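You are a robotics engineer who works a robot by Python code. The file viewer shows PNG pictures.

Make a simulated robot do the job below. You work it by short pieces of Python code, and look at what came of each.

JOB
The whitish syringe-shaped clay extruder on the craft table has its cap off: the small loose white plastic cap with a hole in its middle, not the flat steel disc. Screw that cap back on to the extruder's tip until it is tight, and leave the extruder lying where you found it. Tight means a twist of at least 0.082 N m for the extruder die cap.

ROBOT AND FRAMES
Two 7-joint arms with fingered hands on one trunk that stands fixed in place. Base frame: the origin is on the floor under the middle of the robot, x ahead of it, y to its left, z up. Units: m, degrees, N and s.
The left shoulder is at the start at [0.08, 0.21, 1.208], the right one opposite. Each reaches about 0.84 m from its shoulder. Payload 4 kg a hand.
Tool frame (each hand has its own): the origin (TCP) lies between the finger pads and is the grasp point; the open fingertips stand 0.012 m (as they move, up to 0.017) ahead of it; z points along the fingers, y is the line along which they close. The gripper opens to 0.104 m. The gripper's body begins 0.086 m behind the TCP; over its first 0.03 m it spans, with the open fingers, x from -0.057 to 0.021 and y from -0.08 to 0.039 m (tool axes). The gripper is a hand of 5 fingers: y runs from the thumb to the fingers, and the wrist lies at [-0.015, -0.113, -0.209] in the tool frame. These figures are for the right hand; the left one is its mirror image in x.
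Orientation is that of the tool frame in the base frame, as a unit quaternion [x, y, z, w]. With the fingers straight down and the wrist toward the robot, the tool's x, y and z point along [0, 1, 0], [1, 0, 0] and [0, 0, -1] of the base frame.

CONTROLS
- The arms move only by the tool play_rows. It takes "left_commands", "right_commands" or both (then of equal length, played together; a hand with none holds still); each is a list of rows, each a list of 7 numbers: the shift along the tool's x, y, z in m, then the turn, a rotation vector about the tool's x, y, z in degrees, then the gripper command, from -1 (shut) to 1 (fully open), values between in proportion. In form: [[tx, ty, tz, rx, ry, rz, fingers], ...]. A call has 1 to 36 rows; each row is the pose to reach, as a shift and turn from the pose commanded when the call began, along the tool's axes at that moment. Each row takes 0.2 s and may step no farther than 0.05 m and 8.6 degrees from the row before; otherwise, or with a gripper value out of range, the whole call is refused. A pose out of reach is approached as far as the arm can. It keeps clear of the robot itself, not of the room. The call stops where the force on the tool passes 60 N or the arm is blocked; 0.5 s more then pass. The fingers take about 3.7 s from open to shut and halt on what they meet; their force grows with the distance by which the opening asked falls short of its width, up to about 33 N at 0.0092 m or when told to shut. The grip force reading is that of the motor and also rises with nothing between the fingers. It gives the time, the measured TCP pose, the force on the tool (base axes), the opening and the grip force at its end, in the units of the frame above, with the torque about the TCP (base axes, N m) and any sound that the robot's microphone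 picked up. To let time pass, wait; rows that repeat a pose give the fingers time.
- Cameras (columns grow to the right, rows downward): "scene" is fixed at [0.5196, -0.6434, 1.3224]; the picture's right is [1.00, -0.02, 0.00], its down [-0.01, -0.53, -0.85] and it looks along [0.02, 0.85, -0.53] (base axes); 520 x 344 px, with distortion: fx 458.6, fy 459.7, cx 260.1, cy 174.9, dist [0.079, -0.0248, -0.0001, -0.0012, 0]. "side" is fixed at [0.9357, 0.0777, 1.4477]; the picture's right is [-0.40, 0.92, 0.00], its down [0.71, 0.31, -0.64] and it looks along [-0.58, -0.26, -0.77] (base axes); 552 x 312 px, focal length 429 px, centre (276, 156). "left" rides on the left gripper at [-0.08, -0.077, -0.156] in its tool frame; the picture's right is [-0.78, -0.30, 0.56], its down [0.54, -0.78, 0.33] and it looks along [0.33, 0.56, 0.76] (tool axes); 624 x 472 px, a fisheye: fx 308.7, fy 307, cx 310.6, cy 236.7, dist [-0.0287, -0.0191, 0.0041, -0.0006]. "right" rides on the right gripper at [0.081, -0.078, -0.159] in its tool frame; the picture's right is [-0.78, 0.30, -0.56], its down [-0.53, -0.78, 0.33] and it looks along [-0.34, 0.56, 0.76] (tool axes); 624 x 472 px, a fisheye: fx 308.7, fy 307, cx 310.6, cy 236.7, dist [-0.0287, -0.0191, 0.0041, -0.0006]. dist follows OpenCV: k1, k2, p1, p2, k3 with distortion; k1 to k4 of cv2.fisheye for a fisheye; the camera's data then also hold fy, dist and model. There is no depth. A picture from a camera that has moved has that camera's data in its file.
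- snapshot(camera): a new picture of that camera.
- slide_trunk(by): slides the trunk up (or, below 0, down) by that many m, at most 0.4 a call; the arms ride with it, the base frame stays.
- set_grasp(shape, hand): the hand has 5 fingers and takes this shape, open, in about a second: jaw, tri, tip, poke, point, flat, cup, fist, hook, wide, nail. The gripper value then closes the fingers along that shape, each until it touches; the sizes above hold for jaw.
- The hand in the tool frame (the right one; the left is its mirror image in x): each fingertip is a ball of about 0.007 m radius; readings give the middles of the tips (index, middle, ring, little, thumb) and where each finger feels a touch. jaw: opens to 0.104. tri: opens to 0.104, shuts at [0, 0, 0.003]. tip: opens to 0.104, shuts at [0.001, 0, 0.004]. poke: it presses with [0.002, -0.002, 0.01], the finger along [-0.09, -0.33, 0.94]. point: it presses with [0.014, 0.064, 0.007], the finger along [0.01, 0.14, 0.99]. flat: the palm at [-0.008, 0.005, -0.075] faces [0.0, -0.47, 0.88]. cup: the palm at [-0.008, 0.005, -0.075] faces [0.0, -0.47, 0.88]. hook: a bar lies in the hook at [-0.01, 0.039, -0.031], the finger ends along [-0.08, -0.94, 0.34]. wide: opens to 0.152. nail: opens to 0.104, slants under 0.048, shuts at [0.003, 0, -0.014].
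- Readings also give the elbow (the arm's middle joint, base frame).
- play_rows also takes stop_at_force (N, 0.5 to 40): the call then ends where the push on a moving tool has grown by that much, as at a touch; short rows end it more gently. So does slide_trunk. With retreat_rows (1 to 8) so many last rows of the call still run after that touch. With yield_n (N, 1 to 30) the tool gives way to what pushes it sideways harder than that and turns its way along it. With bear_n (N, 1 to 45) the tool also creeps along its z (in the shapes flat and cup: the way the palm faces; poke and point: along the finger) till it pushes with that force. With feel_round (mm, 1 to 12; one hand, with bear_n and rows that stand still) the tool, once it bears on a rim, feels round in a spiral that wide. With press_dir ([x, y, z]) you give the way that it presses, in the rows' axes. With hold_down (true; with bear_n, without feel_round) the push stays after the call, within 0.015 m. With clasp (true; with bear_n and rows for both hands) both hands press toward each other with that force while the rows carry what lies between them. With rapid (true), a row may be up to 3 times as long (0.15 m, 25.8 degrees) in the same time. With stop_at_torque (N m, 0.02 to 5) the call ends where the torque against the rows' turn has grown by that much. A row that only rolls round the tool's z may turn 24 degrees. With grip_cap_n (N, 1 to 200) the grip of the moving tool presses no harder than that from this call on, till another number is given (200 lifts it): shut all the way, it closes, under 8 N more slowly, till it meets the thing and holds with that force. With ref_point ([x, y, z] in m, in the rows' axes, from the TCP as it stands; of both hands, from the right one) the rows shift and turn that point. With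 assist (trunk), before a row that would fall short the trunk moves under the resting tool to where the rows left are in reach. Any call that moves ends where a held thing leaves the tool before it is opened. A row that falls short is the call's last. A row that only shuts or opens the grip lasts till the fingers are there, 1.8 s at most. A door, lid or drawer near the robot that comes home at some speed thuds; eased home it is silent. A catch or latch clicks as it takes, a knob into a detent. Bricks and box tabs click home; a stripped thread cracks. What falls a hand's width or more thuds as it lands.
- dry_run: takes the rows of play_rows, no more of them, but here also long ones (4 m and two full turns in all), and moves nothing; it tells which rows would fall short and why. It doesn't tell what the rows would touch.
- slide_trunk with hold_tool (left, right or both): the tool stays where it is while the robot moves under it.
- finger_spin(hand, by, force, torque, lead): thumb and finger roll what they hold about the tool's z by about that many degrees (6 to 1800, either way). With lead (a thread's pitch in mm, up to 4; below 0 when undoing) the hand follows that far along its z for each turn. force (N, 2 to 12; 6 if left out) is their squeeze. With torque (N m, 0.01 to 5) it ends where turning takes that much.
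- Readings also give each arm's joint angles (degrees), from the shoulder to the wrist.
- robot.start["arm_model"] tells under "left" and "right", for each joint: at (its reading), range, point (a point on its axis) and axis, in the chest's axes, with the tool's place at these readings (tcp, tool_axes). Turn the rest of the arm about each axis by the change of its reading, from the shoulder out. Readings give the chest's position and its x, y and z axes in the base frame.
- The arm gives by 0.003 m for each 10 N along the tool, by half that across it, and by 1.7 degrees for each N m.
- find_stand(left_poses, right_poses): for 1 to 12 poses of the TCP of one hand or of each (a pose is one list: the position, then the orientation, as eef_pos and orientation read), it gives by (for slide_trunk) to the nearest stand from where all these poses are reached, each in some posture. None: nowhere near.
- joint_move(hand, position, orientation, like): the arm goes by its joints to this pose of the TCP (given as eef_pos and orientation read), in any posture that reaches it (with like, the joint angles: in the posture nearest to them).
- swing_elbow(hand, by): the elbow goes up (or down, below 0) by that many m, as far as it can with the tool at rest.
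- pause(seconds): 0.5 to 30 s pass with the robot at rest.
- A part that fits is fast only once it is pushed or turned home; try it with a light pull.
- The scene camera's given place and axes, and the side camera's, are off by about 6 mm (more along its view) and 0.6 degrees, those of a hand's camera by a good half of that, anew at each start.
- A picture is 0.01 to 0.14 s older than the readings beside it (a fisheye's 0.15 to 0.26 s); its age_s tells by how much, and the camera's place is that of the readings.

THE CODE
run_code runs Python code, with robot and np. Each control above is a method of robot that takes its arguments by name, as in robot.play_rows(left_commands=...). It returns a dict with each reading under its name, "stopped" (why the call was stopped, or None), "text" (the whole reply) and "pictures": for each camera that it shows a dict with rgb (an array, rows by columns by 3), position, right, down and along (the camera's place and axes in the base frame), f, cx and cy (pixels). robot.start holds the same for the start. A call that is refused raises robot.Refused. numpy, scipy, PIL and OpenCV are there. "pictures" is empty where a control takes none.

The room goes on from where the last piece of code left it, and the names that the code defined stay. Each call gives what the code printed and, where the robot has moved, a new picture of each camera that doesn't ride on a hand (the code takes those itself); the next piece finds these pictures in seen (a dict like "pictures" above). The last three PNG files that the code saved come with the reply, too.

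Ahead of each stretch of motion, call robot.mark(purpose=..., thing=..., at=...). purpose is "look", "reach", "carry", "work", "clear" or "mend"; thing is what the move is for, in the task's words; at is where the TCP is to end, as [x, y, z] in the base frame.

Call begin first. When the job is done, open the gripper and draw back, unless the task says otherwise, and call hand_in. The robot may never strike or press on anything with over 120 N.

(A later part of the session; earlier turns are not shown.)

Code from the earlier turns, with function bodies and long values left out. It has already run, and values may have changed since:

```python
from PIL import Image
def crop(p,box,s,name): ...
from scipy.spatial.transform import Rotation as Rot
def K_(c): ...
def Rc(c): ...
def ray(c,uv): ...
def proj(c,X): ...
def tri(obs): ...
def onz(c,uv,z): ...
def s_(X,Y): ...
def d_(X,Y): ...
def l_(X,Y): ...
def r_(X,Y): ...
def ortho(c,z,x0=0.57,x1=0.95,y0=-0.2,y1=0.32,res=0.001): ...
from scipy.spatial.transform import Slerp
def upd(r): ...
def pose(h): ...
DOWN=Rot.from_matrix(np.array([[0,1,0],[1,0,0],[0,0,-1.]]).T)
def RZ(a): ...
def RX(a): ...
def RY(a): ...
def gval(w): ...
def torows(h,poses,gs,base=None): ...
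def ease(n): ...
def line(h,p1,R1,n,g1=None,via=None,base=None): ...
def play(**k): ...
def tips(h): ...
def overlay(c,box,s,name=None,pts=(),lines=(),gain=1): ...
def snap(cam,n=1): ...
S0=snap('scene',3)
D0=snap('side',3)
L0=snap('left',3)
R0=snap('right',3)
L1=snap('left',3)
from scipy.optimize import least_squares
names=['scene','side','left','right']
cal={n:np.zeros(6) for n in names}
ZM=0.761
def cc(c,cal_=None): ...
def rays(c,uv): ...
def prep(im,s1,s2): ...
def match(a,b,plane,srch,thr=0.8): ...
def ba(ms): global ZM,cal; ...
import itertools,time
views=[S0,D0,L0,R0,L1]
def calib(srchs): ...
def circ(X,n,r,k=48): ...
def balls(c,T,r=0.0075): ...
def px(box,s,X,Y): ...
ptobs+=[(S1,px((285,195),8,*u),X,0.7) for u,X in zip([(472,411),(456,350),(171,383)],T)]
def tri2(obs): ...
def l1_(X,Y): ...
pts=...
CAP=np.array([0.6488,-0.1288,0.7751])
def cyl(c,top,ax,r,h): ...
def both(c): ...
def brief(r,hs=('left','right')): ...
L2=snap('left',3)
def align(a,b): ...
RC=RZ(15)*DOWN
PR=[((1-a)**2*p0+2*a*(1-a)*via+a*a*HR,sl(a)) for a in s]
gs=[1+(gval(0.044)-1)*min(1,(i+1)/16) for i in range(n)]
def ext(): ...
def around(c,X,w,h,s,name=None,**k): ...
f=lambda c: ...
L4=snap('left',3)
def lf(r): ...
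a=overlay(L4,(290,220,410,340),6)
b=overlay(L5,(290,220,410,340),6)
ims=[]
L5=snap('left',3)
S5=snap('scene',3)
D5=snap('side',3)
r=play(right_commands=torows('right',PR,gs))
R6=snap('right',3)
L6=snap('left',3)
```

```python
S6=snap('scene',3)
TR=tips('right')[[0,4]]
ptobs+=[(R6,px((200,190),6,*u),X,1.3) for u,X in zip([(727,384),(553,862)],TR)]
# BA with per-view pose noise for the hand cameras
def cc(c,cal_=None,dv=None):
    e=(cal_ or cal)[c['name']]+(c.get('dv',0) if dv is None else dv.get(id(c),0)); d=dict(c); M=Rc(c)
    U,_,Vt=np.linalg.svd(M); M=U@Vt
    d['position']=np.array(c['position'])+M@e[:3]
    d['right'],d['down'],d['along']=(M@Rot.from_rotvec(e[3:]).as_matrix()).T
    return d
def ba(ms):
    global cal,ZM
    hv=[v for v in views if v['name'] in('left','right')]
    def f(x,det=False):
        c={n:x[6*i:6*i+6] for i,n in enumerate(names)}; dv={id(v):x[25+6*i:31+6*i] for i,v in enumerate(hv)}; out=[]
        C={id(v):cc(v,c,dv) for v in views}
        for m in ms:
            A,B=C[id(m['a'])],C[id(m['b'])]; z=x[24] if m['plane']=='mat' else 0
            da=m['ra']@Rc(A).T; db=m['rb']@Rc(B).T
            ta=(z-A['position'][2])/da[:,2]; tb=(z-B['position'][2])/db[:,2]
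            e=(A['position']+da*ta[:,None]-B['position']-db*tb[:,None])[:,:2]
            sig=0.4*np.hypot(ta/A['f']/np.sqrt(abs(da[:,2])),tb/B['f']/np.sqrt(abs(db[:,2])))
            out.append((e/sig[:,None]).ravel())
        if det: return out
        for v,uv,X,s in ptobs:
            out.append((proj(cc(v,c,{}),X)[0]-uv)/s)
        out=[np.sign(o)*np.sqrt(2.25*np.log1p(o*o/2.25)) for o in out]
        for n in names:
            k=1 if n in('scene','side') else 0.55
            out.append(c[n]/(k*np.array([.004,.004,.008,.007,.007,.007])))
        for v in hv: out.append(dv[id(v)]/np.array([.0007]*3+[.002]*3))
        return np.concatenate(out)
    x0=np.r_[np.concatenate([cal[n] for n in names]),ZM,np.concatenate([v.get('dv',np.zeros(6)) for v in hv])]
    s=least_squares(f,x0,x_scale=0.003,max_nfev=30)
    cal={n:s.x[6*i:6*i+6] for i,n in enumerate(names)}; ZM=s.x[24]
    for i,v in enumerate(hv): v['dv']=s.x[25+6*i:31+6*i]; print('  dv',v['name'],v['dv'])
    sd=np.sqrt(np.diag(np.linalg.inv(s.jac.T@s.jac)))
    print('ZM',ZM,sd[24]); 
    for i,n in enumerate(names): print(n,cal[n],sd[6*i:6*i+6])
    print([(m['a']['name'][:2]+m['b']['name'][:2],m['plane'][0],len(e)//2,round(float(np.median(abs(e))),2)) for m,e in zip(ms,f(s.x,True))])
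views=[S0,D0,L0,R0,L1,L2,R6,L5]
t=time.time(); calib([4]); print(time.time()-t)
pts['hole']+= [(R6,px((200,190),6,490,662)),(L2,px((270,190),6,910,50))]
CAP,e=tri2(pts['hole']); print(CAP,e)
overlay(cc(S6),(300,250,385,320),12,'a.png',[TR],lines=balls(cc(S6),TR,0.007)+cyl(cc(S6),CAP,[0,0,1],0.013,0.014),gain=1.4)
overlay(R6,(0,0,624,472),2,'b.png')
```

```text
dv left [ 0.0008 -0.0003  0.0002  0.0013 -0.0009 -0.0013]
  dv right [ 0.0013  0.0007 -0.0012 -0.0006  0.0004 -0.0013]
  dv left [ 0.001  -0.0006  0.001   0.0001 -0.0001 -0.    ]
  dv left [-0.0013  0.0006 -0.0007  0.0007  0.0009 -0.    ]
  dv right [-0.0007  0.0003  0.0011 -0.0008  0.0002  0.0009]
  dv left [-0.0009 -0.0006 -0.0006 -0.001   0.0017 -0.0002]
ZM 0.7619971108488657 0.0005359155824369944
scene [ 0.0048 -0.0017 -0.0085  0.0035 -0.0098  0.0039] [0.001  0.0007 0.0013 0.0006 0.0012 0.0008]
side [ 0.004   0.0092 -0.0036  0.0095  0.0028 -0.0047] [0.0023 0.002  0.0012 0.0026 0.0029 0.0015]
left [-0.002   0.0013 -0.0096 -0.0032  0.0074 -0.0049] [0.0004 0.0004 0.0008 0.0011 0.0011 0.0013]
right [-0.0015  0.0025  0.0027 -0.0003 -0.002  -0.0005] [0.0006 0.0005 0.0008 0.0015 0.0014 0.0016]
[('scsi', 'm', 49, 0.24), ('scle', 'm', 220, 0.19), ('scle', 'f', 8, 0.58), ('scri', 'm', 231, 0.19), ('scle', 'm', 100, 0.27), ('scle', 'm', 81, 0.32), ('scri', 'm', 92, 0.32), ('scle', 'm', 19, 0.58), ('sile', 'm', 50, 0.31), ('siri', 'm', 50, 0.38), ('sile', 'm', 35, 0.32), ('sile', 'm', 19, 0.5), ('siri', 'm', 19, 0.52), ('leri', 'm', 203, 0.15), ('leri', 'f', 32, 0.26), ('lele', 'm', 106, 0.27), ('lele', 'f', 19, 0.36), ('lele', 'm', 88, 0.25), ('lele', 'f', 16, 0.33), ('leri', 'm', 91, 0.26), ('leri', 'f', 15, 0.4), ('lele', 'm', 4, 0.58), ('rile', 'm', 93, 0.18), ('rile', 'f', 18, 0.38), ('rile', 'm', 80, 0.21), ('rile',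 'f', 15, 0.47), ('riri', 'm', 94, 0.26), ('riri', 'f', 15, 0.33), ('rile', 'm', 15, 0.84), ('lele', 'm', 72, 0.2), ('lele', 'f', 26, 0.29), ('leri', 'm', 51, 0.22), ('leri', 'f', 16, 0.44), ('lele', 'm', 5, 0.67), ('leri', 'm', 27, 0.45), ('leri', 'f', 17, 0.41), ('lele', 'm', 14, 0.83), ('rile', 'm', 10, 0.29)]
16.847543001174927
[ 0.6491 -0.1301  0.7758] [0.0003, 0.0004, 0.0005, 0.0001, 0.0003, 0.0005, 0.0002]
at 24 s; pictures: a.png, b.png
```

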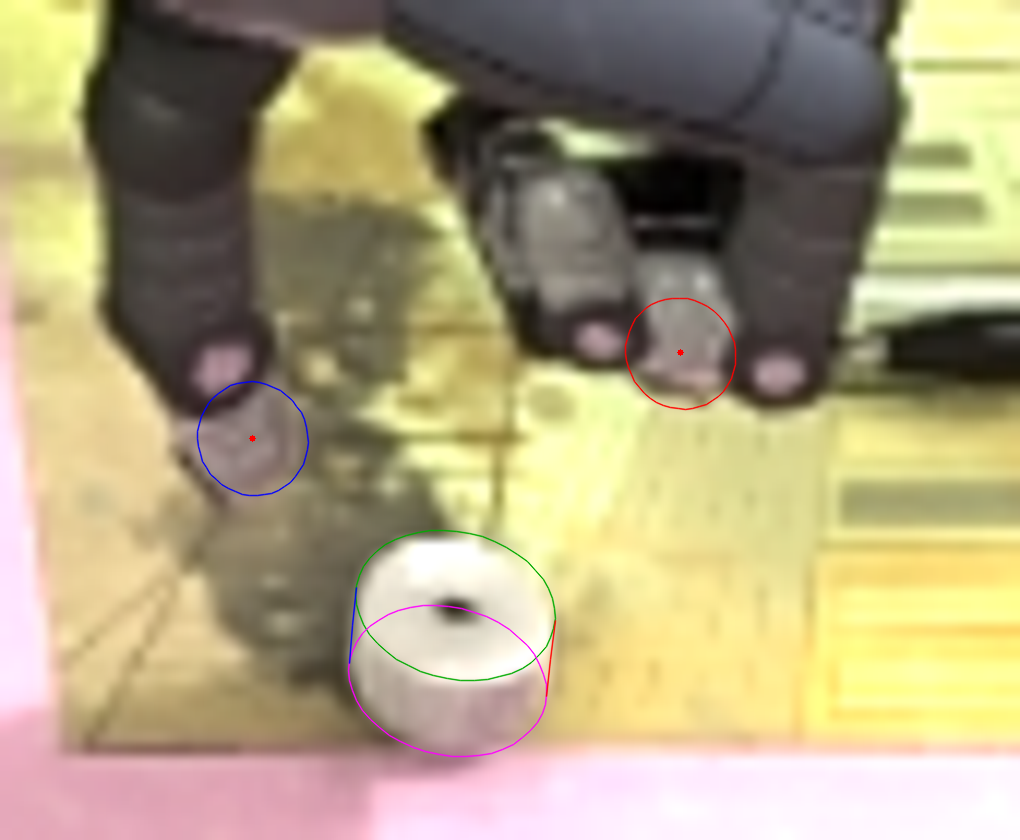

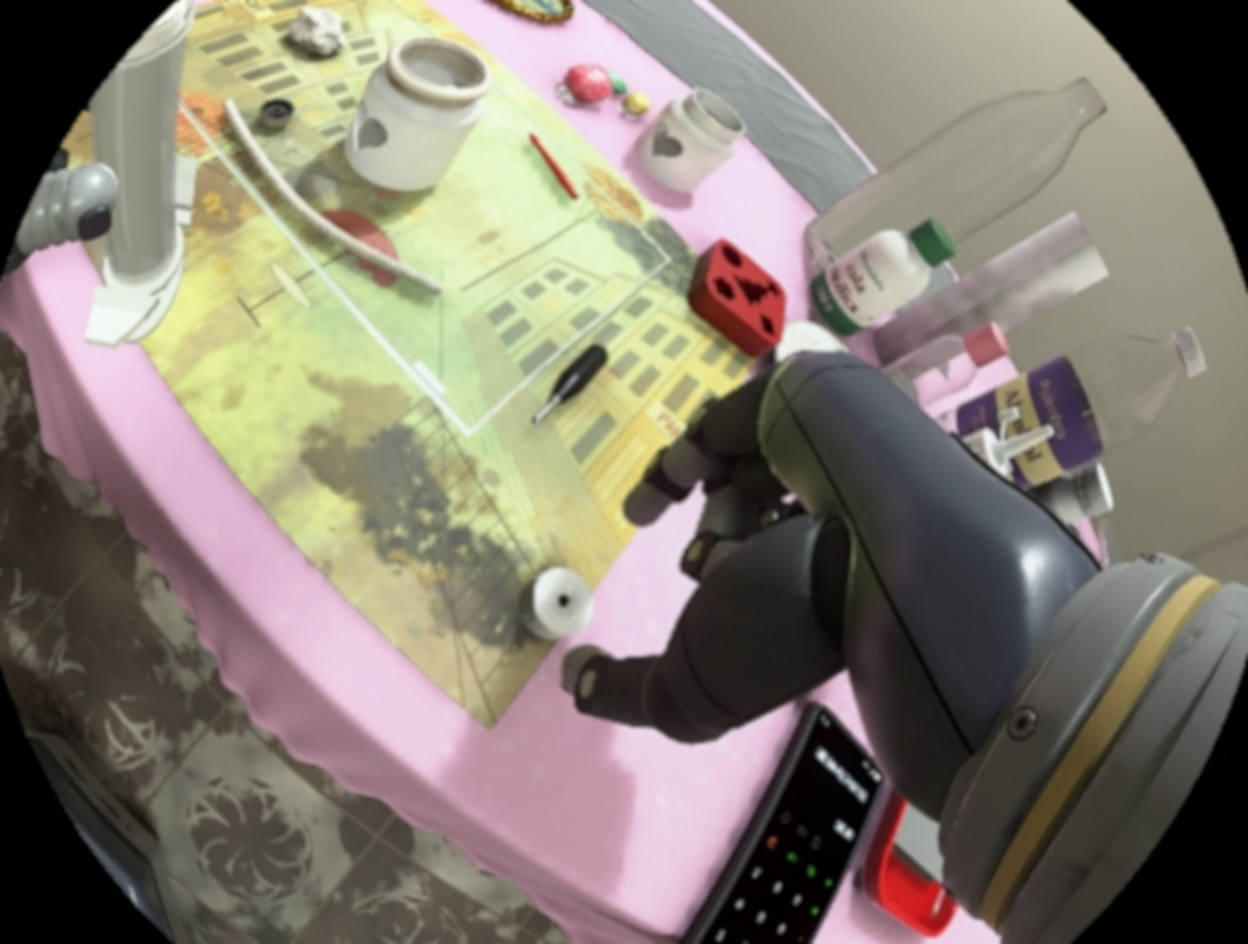

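```python
GR=np.array([0.6490,-0.1300,0.7740])
r=play(right_commands=line('right',GR,RC,7,gval(0.038)),stop_at_force=4); brief(r,['right'])
snap('right');R7=snap('right',3); S7=snap('scene',3)
TR=tips('right')[[0,4]]
overlay(cc(R7),(240,220,380,370),7,'a.png',[TR],lines=cyl(cc(R7),CAP,[0,0,1],0.013,0.014),gain=1.3)
overlay(cc(S7),(300,260,385,330),12,'b.png',[TR],lines=balls(cc(S7),TR,0.007)+cyl(cc(S7),CAP,[0,0,1],0.013,0.014),gain=1.4)
p,Q=pose('right'); print(Q.inv().apply(CAP-p))
```

```text
t 26.1 stopped None
   right_eef_pos: [0.6487, -0.1313, 0.7747]
   right_orientation: [0.608, 0.794, 0.002, 0.0]
   right_ft_force: [-0.7, 0.3, 0.3]
   right_torque: [0.02, -0.01, -0.05]
   right_gripper_width: 0.0383
   right_grasp_force: 0.1
   right_fingertips: [[-0.0007, 0.0259, 0.0038], [-0.0094, -0.004, -0.0477], [-0.0239, -0.0064, -0.0547], [-0.0356, -0.0083, -0.062], [0.0002, -0.0271, 0.0026]]
   right_joint angles: [-7.6, 36.6, 6.5, 55.5, 5.5, -55.7, -15.6]
   right joints allow a turn about the tool's z of: [90.0, -60.0]
[ 0.0011  0.0007 -0.0011]
at 26 s; pictures: scene, side, a.png, b.png
```

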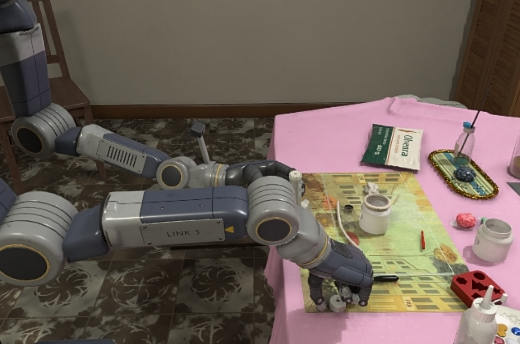

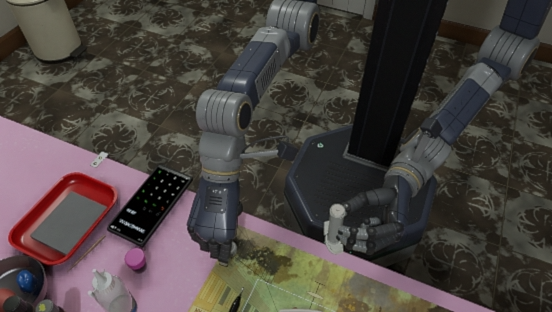

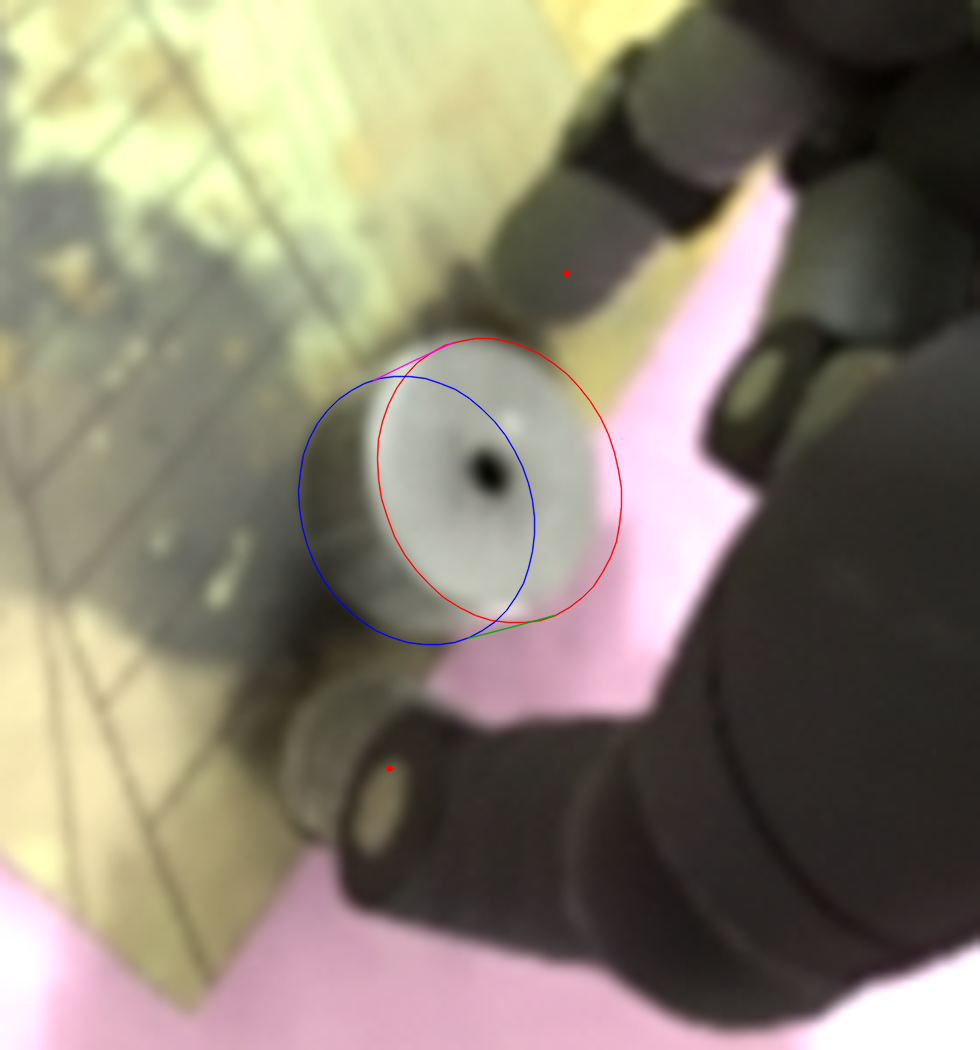

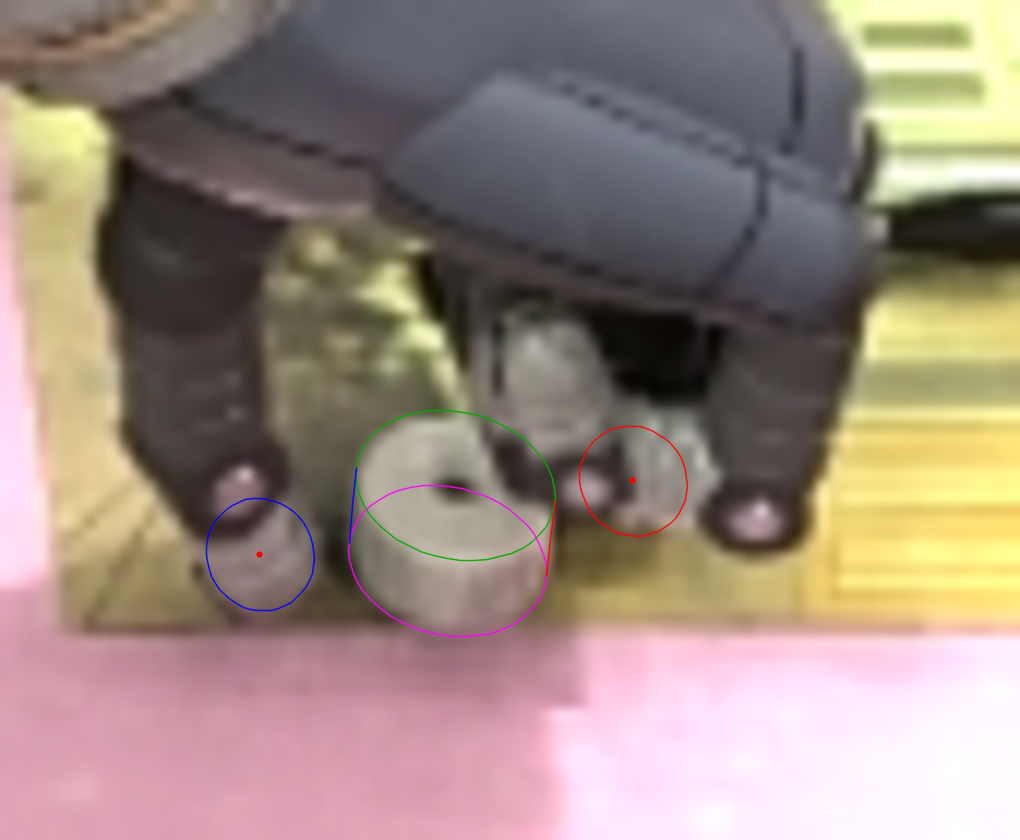

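```python
r=play(right_commands=[[0.0012,0.0012,0.0004,0,0,0,-1]]*2,grip_cap_n=8); brief(r)
snap('right');R8=snap('right',3); S8=snap('scene',3)
TR=tips('right')[[0,4]]
overlay(cc(R8),(240,220,380,370),7,'a.png',[TR],lines=cyl(cc(R8),CAP,[0,0,1],0.013,0.014),gain=1.3)
overlay(cc(S8),(300,260,385,330),12,'b.png',[TR],lines=balls(cc(S8),TR,0.007)+cyl(cc(S8),CAP,[0,0,1],0.013,0.014),gain=1.4)
p,Q=pose('right'); print(Q.inv().apply(CAP-p))
```

```text
t 27.0 stopped None
   left_eef_pos: [0.5886, 0.0407, 0.8702]
   left_orientation: [0.286, 0.64, -0.314, 0.641]
   left_ft_force: [-0.1, -0.3, -0.4]
   left_torque: [0.03, -0.03, -0.01]
   left_gripper_width: 0.0132
   left_grasp_force: 13.9
   left_fingertips: [[-0.0087, 0.0111, 0.0026], [0.0098, 0.0126, 0.0034], [0.0253, -0.0048, -0.0664], [0.0366, -0.0067, -0.071], [-0.0009, -0.0167, 0.003]]
   left_touch: [[-0.0073, 0.0057, 0.0048], [0.0086, 0.0077, 0.0051], -, -, [-0.0015, -0.0115, 0.0048]]
   left_joint angles: [17.2, 4.7, -36.7, 72.8, 26.6, 14.1, 69.2]
   right_eef_pos: [0.651, -0.129, 0.7761]
   right_orientation: [0.608, 0.794, 0.001, 0.001]
   right_ft_force: [0.5, 0.3, 1.1]
   right_torque: [0.0, 0.02, 0.03]
   right_gripper_width: 0.02
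   right_grasp_force: 7.1
   right_fingertips: [[-0.0004, 0.0184, 0.003], [-0.0094, -0.004, -0.0477], [-0.0239, -0.0064, -0.0547], [-0.0356, -0.0083, -0.062], [0.0002, -0.0188, 0.0026]]
   right_touch: [[-0.0017, 0.0133, 0.0037], -, -, -, [-0.0009, -0.0119, 0.0028]]
   right_joint angles: [-7.8, 36.9, 6.5, 55.0, 5.4, -55.4, -15.3]
   right joints allow a turn about the tool's z of: [90.0, -60.0]
[-0.0005 -0.0022  0.0002]
at 27 s; pictures: scene, side, a.png, b.png
```

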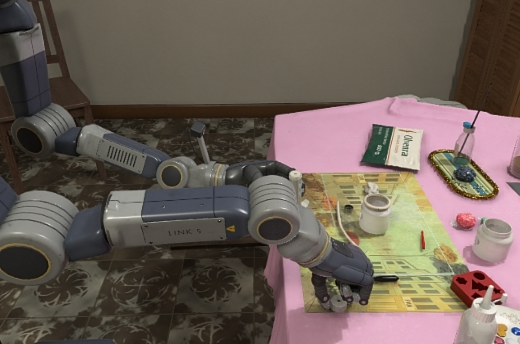

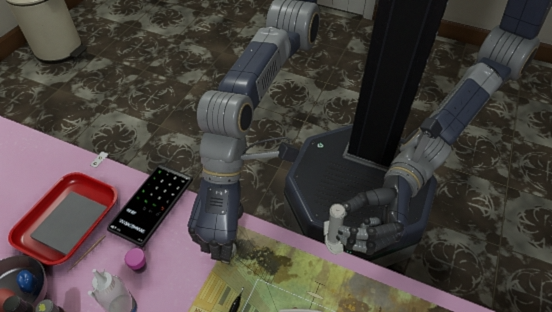

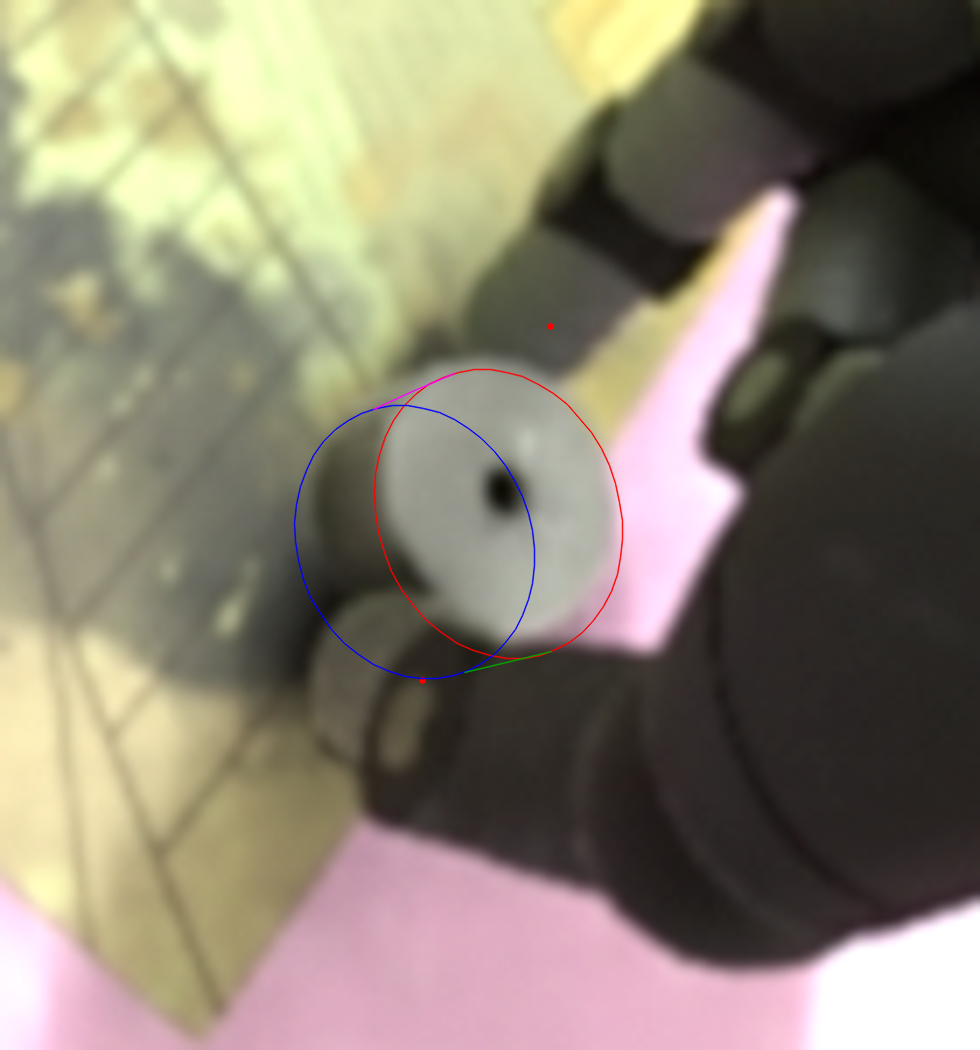

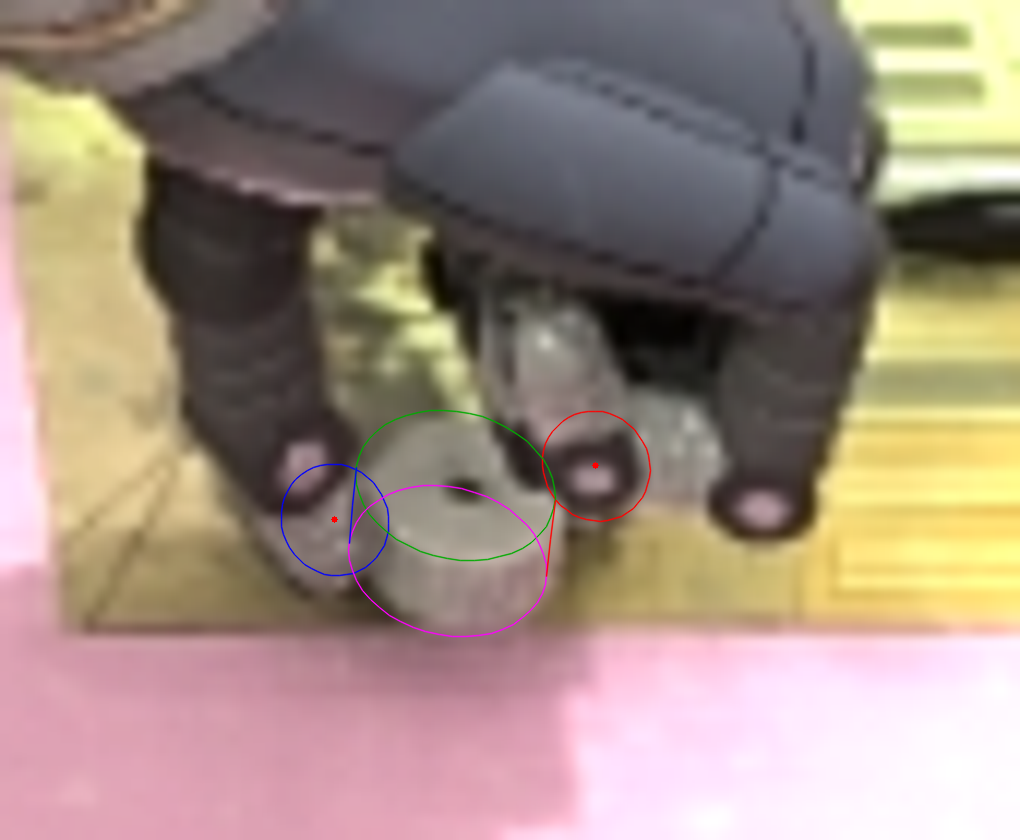

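```python
L8=snap('left',3);D8=snap('side',3)
X,e=tri2([(S5,px((268,160),14,380,190)),(D5,px((315,192),14,325,243)),(L5,px((290,220),6,540,292))]); print(X,e)
A=np.array([-0.03,-0.02,1]);A/=np.linalg.norm(A)
f=lambda c:cyl(c,X,A,0.0101,0.082)
overlay(cc(R8),(20,0,160,170),6,'a.png',lines=f(cc(R8)))
overlay(cc(R6),(20,0,160,190),6,'b.png',lines=f(cc(R6)))
Image.fromarray(np.hstack([overlay(cc(L8),(280,210,410,350),7,lines=f(cc(L8))),overlay(cc(D8),(315,192,365,262),14,gain=1.4,lines=f(cc(D8)))])).save('c.png')
```

```text
[0.5897 0.0303 0.9144] [0.0003, 0.0011, 0.001]
at 27 s; pictures: a.png, b.png, c.png
```

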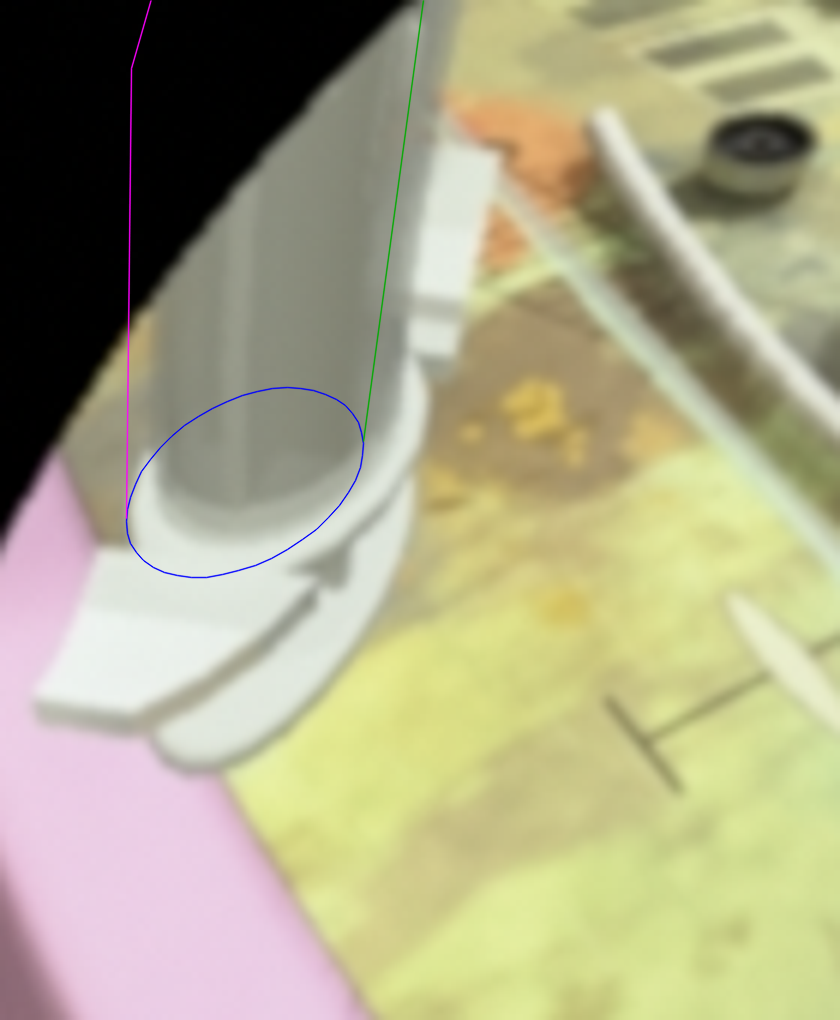

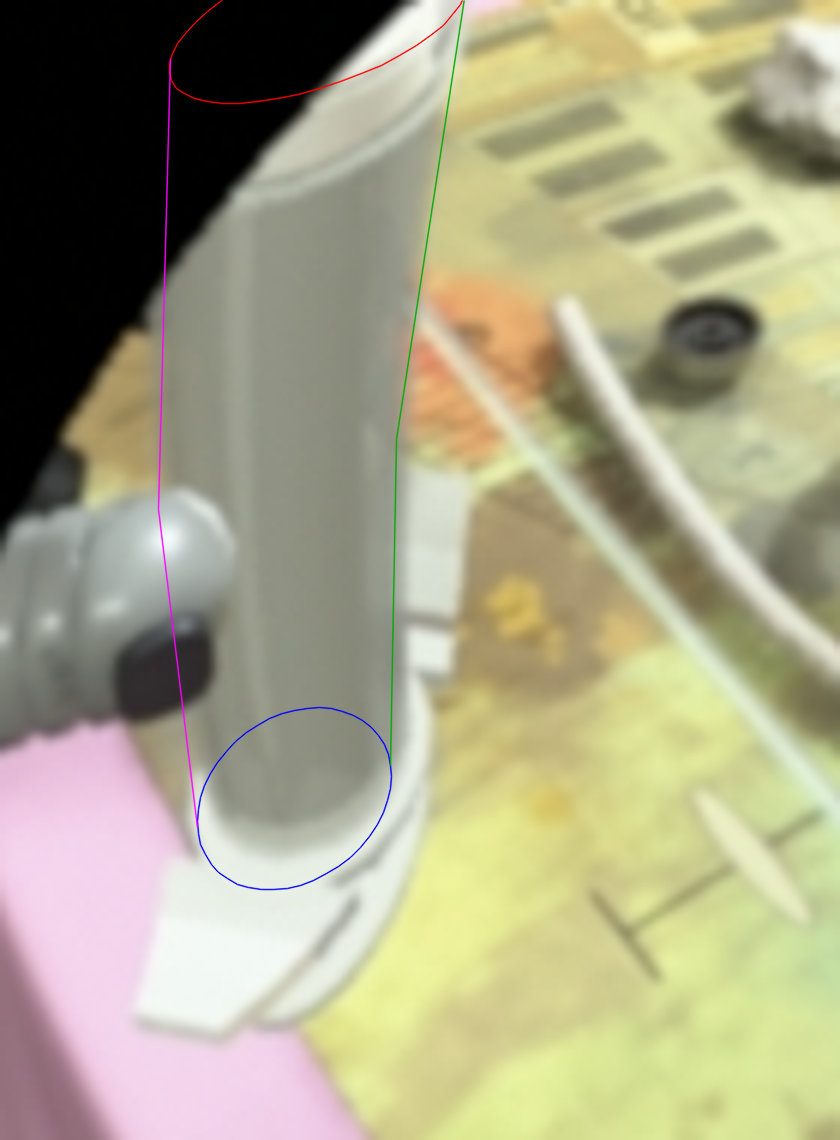

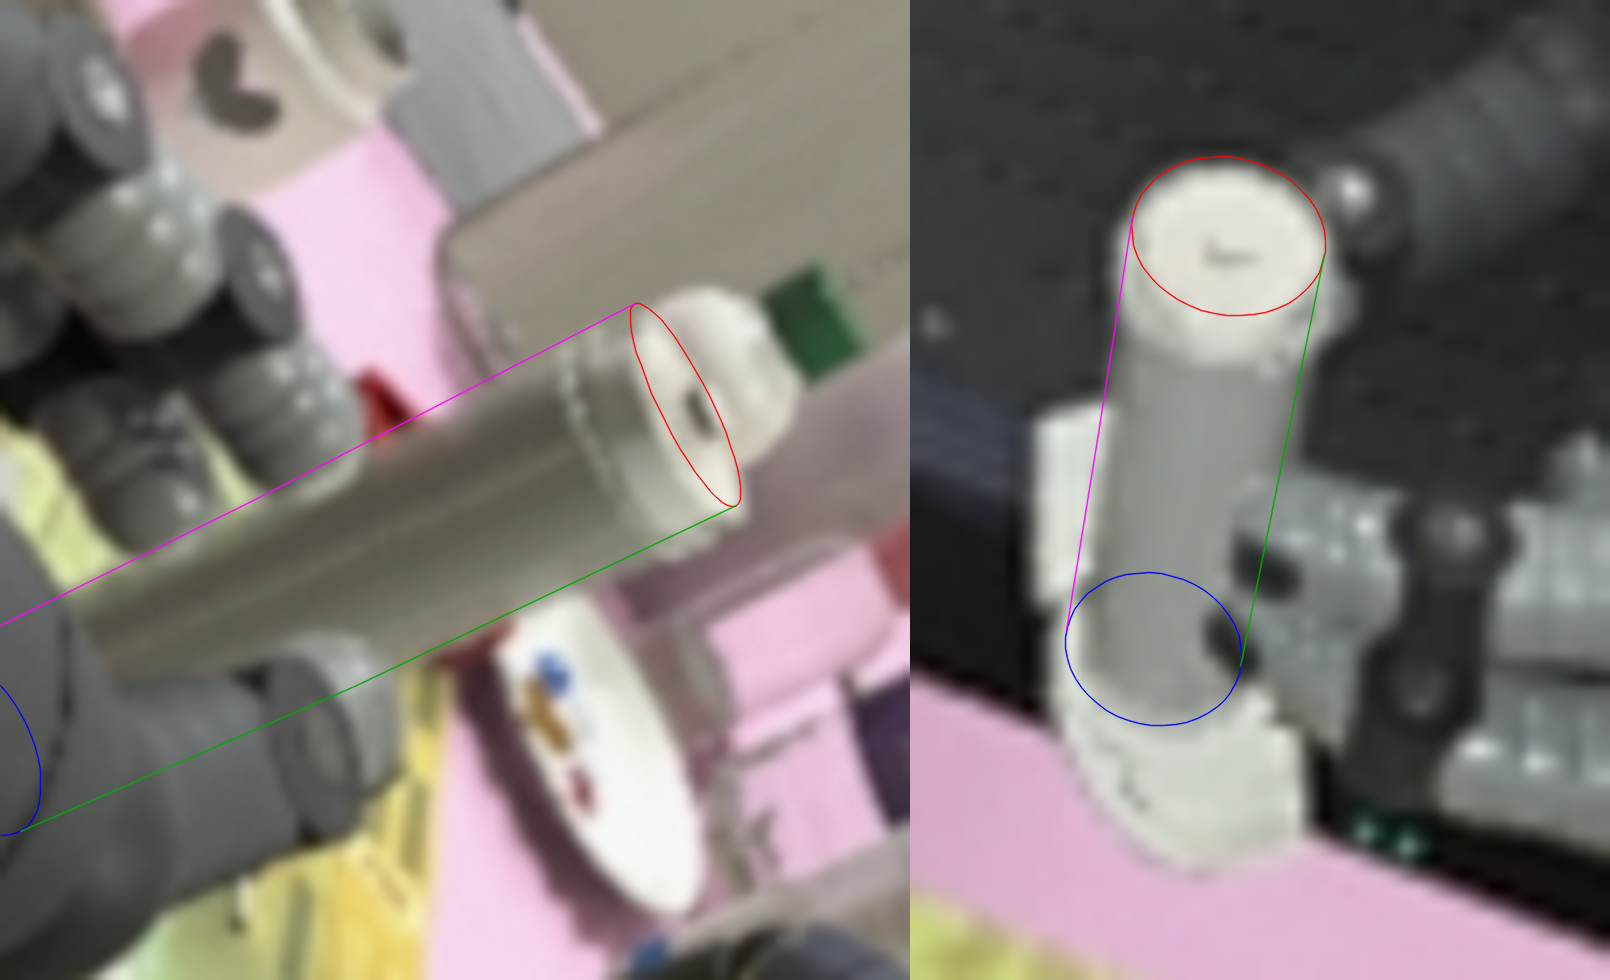

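```python
def fitaxis(obs,X0,r0=0.0102):
    rs=[[ray(cc(c),px(b,s,*u)) for u in us] for c,b,s,us in obs]
    def f(x):
        A=np.array([x[2],x[3],1]);A/=np.linalg.norm(A); out=[]
        for i,rr in enumerate(rs):
            for o,d in rr:
                n=np.cross(d,A);n/=np.linalg.norm(n); Pn=np.array([x[0],x[1],X0[2]])
                out.append((abs((Pn-o)@n+x[5+i])-x[4])/(0.6*np.linalg.norm(Pn-o)/obs[i][0]['f']))
        return np.r_[out,x[5:]/0.0012]
    s=least_squares(f,np.r_[X0[:2],0,0,r0,np.zeros(len(obs))],x_scale=0.001)
    print(s.x,np.sqrt(np.diag(np.linalg.inv(s.jac.T@s.jac)))[:5],np.round(s.fun,1))
    A=np.array([s.x[2],s.x[3],1]);return np.array([*s.x[:2],X0[2]]),A/np.linalg.norm(A)
X,A=fitaxis([(L8,(280,210),7,[(545,372),(430,432),(240,535),(100,600),(635,565),(520,620),(410,668)]),
 (D8,(315,192),14,[(207,370),(178,650),(400,380),(380,450)]),
 (S5,(268,160),14,[(305,330),(322,700),(462,330),(476,680)]),
 (R6,(20,0),6,[(145,310),(155,450),(200,740),(442,140),(408,300),(395,700)])],np.array([0.5897,0.0303,0.9138]))
print(X,A,np.degrees(np.arccos(A[2])))
f=lambda c:cyl(c,X,A,0.0102,0.078)
Image.fromarray(np.hstack([overlay(cc(L8),(280,210,410,350),7,lines=f(cc(L8))),overlay(cc(D8),(315,192,365,262),14,gain=1.4,lines=f(cc(D8)))])).save('c.png')
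overlay(cc(S5),(268,160,318,230),14,'a.png',lines=f(cc(S5)))
```

```text
[ 0.5894  0.0289 -0.0478 -0.0136  0.0098  0.0001  0.0027  0.0007 -0.0004] [0.0009 0.0008 0.0047 0.0073 0.0001] [ 0.2 -0.1 -1.9 -1.  -0.9 -0.7 -1.2  0.5 -2.2  0.3 -0.2  0.4 -0.5 -0.4  0.8  3.   1.4 -2.4  3.7 -0.6 -1.2  0.1  2.3  0.6 -0.4]
[0.5894 0.0289 0.9138] [-0.0478 -0.0136  0.9988] 2.84735103907153
at 27 s; pictures: c.png, a.png
```

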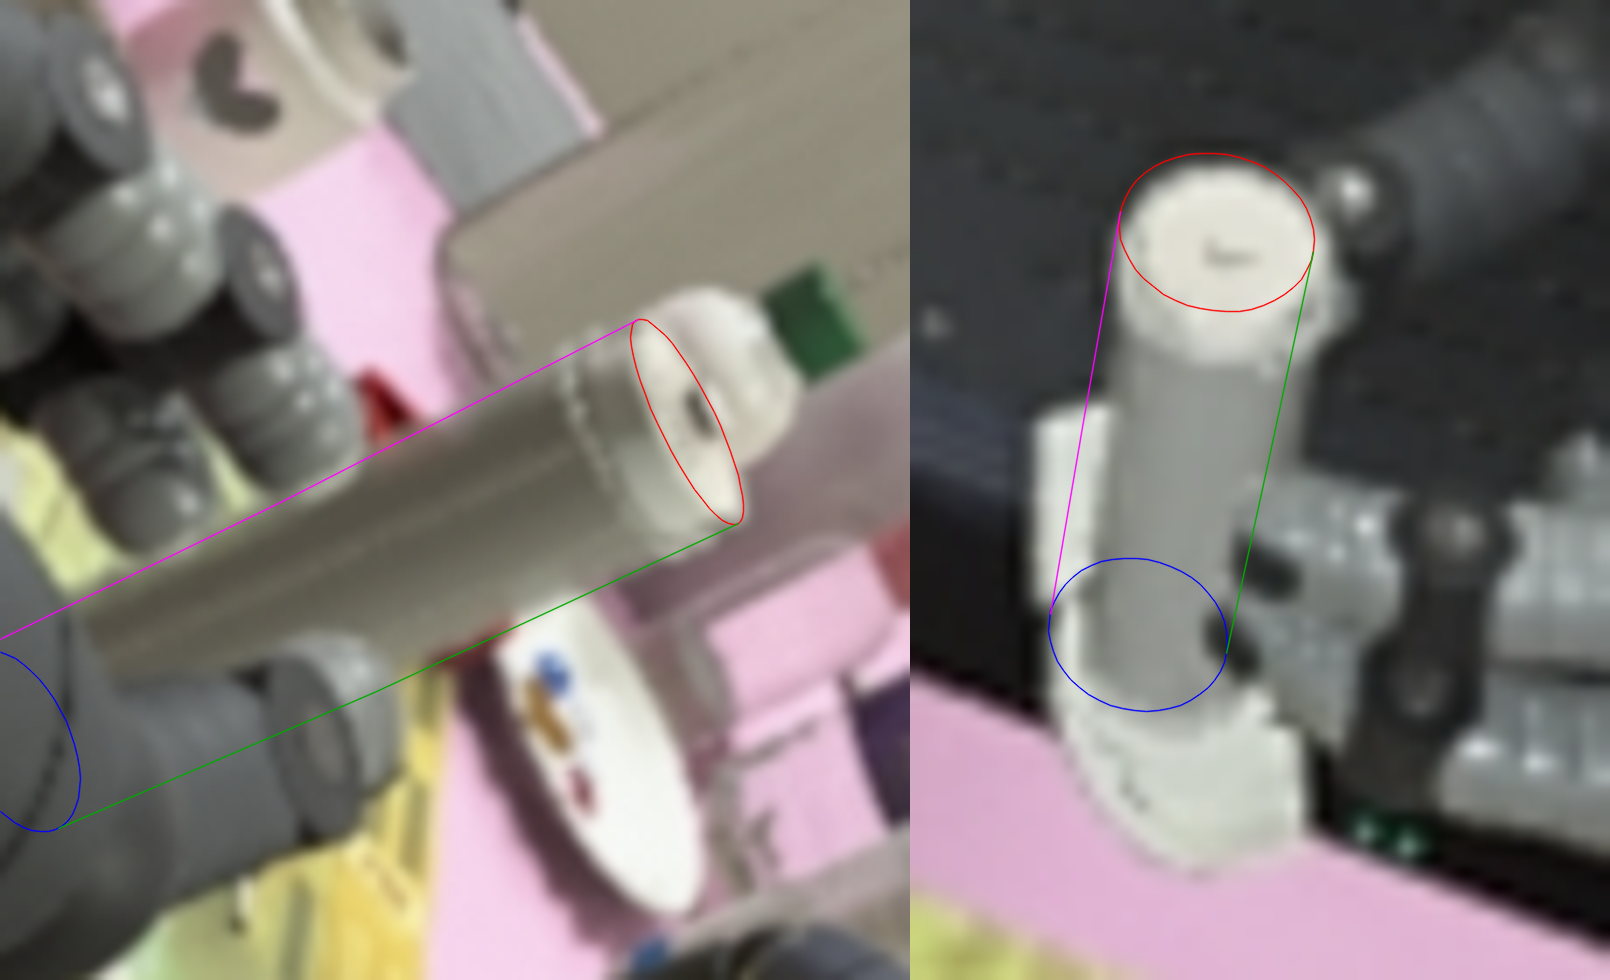

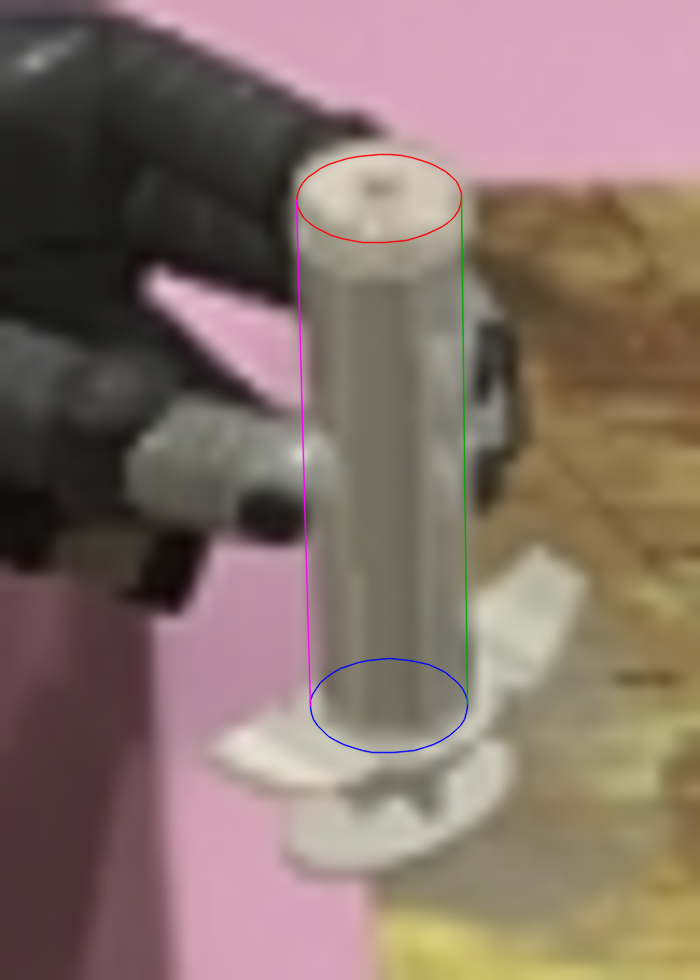

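```python
X=np.array([0.5898,0.0300,0.9138]); A=np.array([-0.048,-0.025,1]);A/=np.linalg.norm(A)
RW=align([0,0,1],A)*RZ(25)*DOWN
p0,Q0=pose('right'); P3=X+A*0.028; P1=p0+[0,0,0.17]; P2=P3+[0.005,-0.015,0.06]; n=20
s=np.clip(ease(n),0,1)**1.25; sl=Slerp([0,1],Rot.concatenate([Q0,RW]))
PR=[((1-a)**3*p0+3*a*(1-a)**2*P1+3*a*a*(1-a)*P2+a**3*P3,sl(a)) for a in s]
print([(round(float(np.linalg.norm((p-X)[:2])),3),round(float(p[2]-0.014-X[2]),3)) for p,_ in PR])
rows=torows('right',PR,[-1]*n)
d=robot.dry_run(right_commands=rows)['text']; print(d)
if d.startswith('every row'):
    robot.mark(purpose='carry',thing='extruder die cap',at=(X+A*0.008).tolist())
    r=play(right_commands=rows); brief(r)
    def look4(tag=''):
        snap('right'); V={k:snap(k,3) for k in('right','left','scene','side')}
        overlay(V['right'],(215,235,355,375),7,'a.png',gain=1.3)
        overlay(V['left'],(330,170,480,320),7,'b.png',gain=1.2)
        Image.fromarray(np.hstack([overlay(V['scene'],(265,140,325,230),11,gain=1.3),overlay(V['side'],(310,175,370,265),11,gain=1.6)])).save('c.png')
        return V
    V9=look4()
```

```text
[(0.17, -0.148), (0.17, -0.14), (0.169, -0.128), (0.168, -0.113), (0.164, -0.096), (0.159, -0.076), (0.151, -0.055), (0.14, -0.035), (0.126, -0.015), (0.11, 0.002), (0.093, 0.016), (0.075, 0.027), (0.057, 0.034), (0.042, 0.037), (0.028, 0.037), (0.018, 0.034), (0.01, 0.029), (0.005, 0.024), (0.002, 0.019), (0.002, 0.014)]
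every row is in reach
right fingertips at the last pose, as now bent (base frame): [[0.606, 0.037, 0.937], [0.586, 0.018, 0.987], [0.59, 0.002, 0.995], [0.593, -0.008, 1.002], [0.571, 0.022, 0.936]]
t 31.4 stopped None
   left_eef_pos: [0.5884, 0.0407, 0.8707]
   left_orientation: [0.286, 0.64, -0.314, 0.641]
   left_ft_force: [0.7, -0.6, -0.8]
   left_torque: [-0.05, -0.02, 0.01]
   left_gripper_width: 0.0148
   left_grasp_force: 14.1
   left_fingertips: [[-0.009, 0.0099, 0.0033], [0.0088, 0.0139, 0.0039], [0.0253, -0.0048, -0.0664], [0.0366, -0.0067, -0.071], [0.0002, -0.0176, 0.0038]]
   left_touch: [[-0.0097, 0.0057, 0.0049], [0.0095, 0.0092, 0.0048], -, -, [-0.0009, -0.0125, 0.0034]]
   left_joint angles: [17.2, 4.7, -36.7, 72.8, 26.6, 14.1, 69.2]
   right_eef_pos: [0.5869, 0.0305, 0.9405]
   right_orientation: [0.539, 0.842, 0.019, 0.01]
   right_ft_force: [-0.8, 0.3, 0.8]
   right_torque: [-0.03, -0.01, -0.04]
   right_gripper_width: 0.0227
   right_grasp_force: 8.1
   right_fingertips: [[0.0004, 0.016, 0.0018], [-0.0083, -0.0036, -0.059], [-0.025, -0.0036, -0.066], [-0.0368, -0.0058, -0.0711], [0.0003, -0.0182, 0.0031]]
   right_touch: [[-0.0003, 0.013, 0.002], -, -, -, [-0.0022, -0.0118, 0.0033]]
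   right_joint angles: [-23.0, 42.9, -0.8, 77.9, 1.3, -81.3, -0.6]
   right joints allow a turn about the tool's z of: [110.0, -100.0]
at 31 s; pictures: scene, side, a.png, b.png, c.png
```

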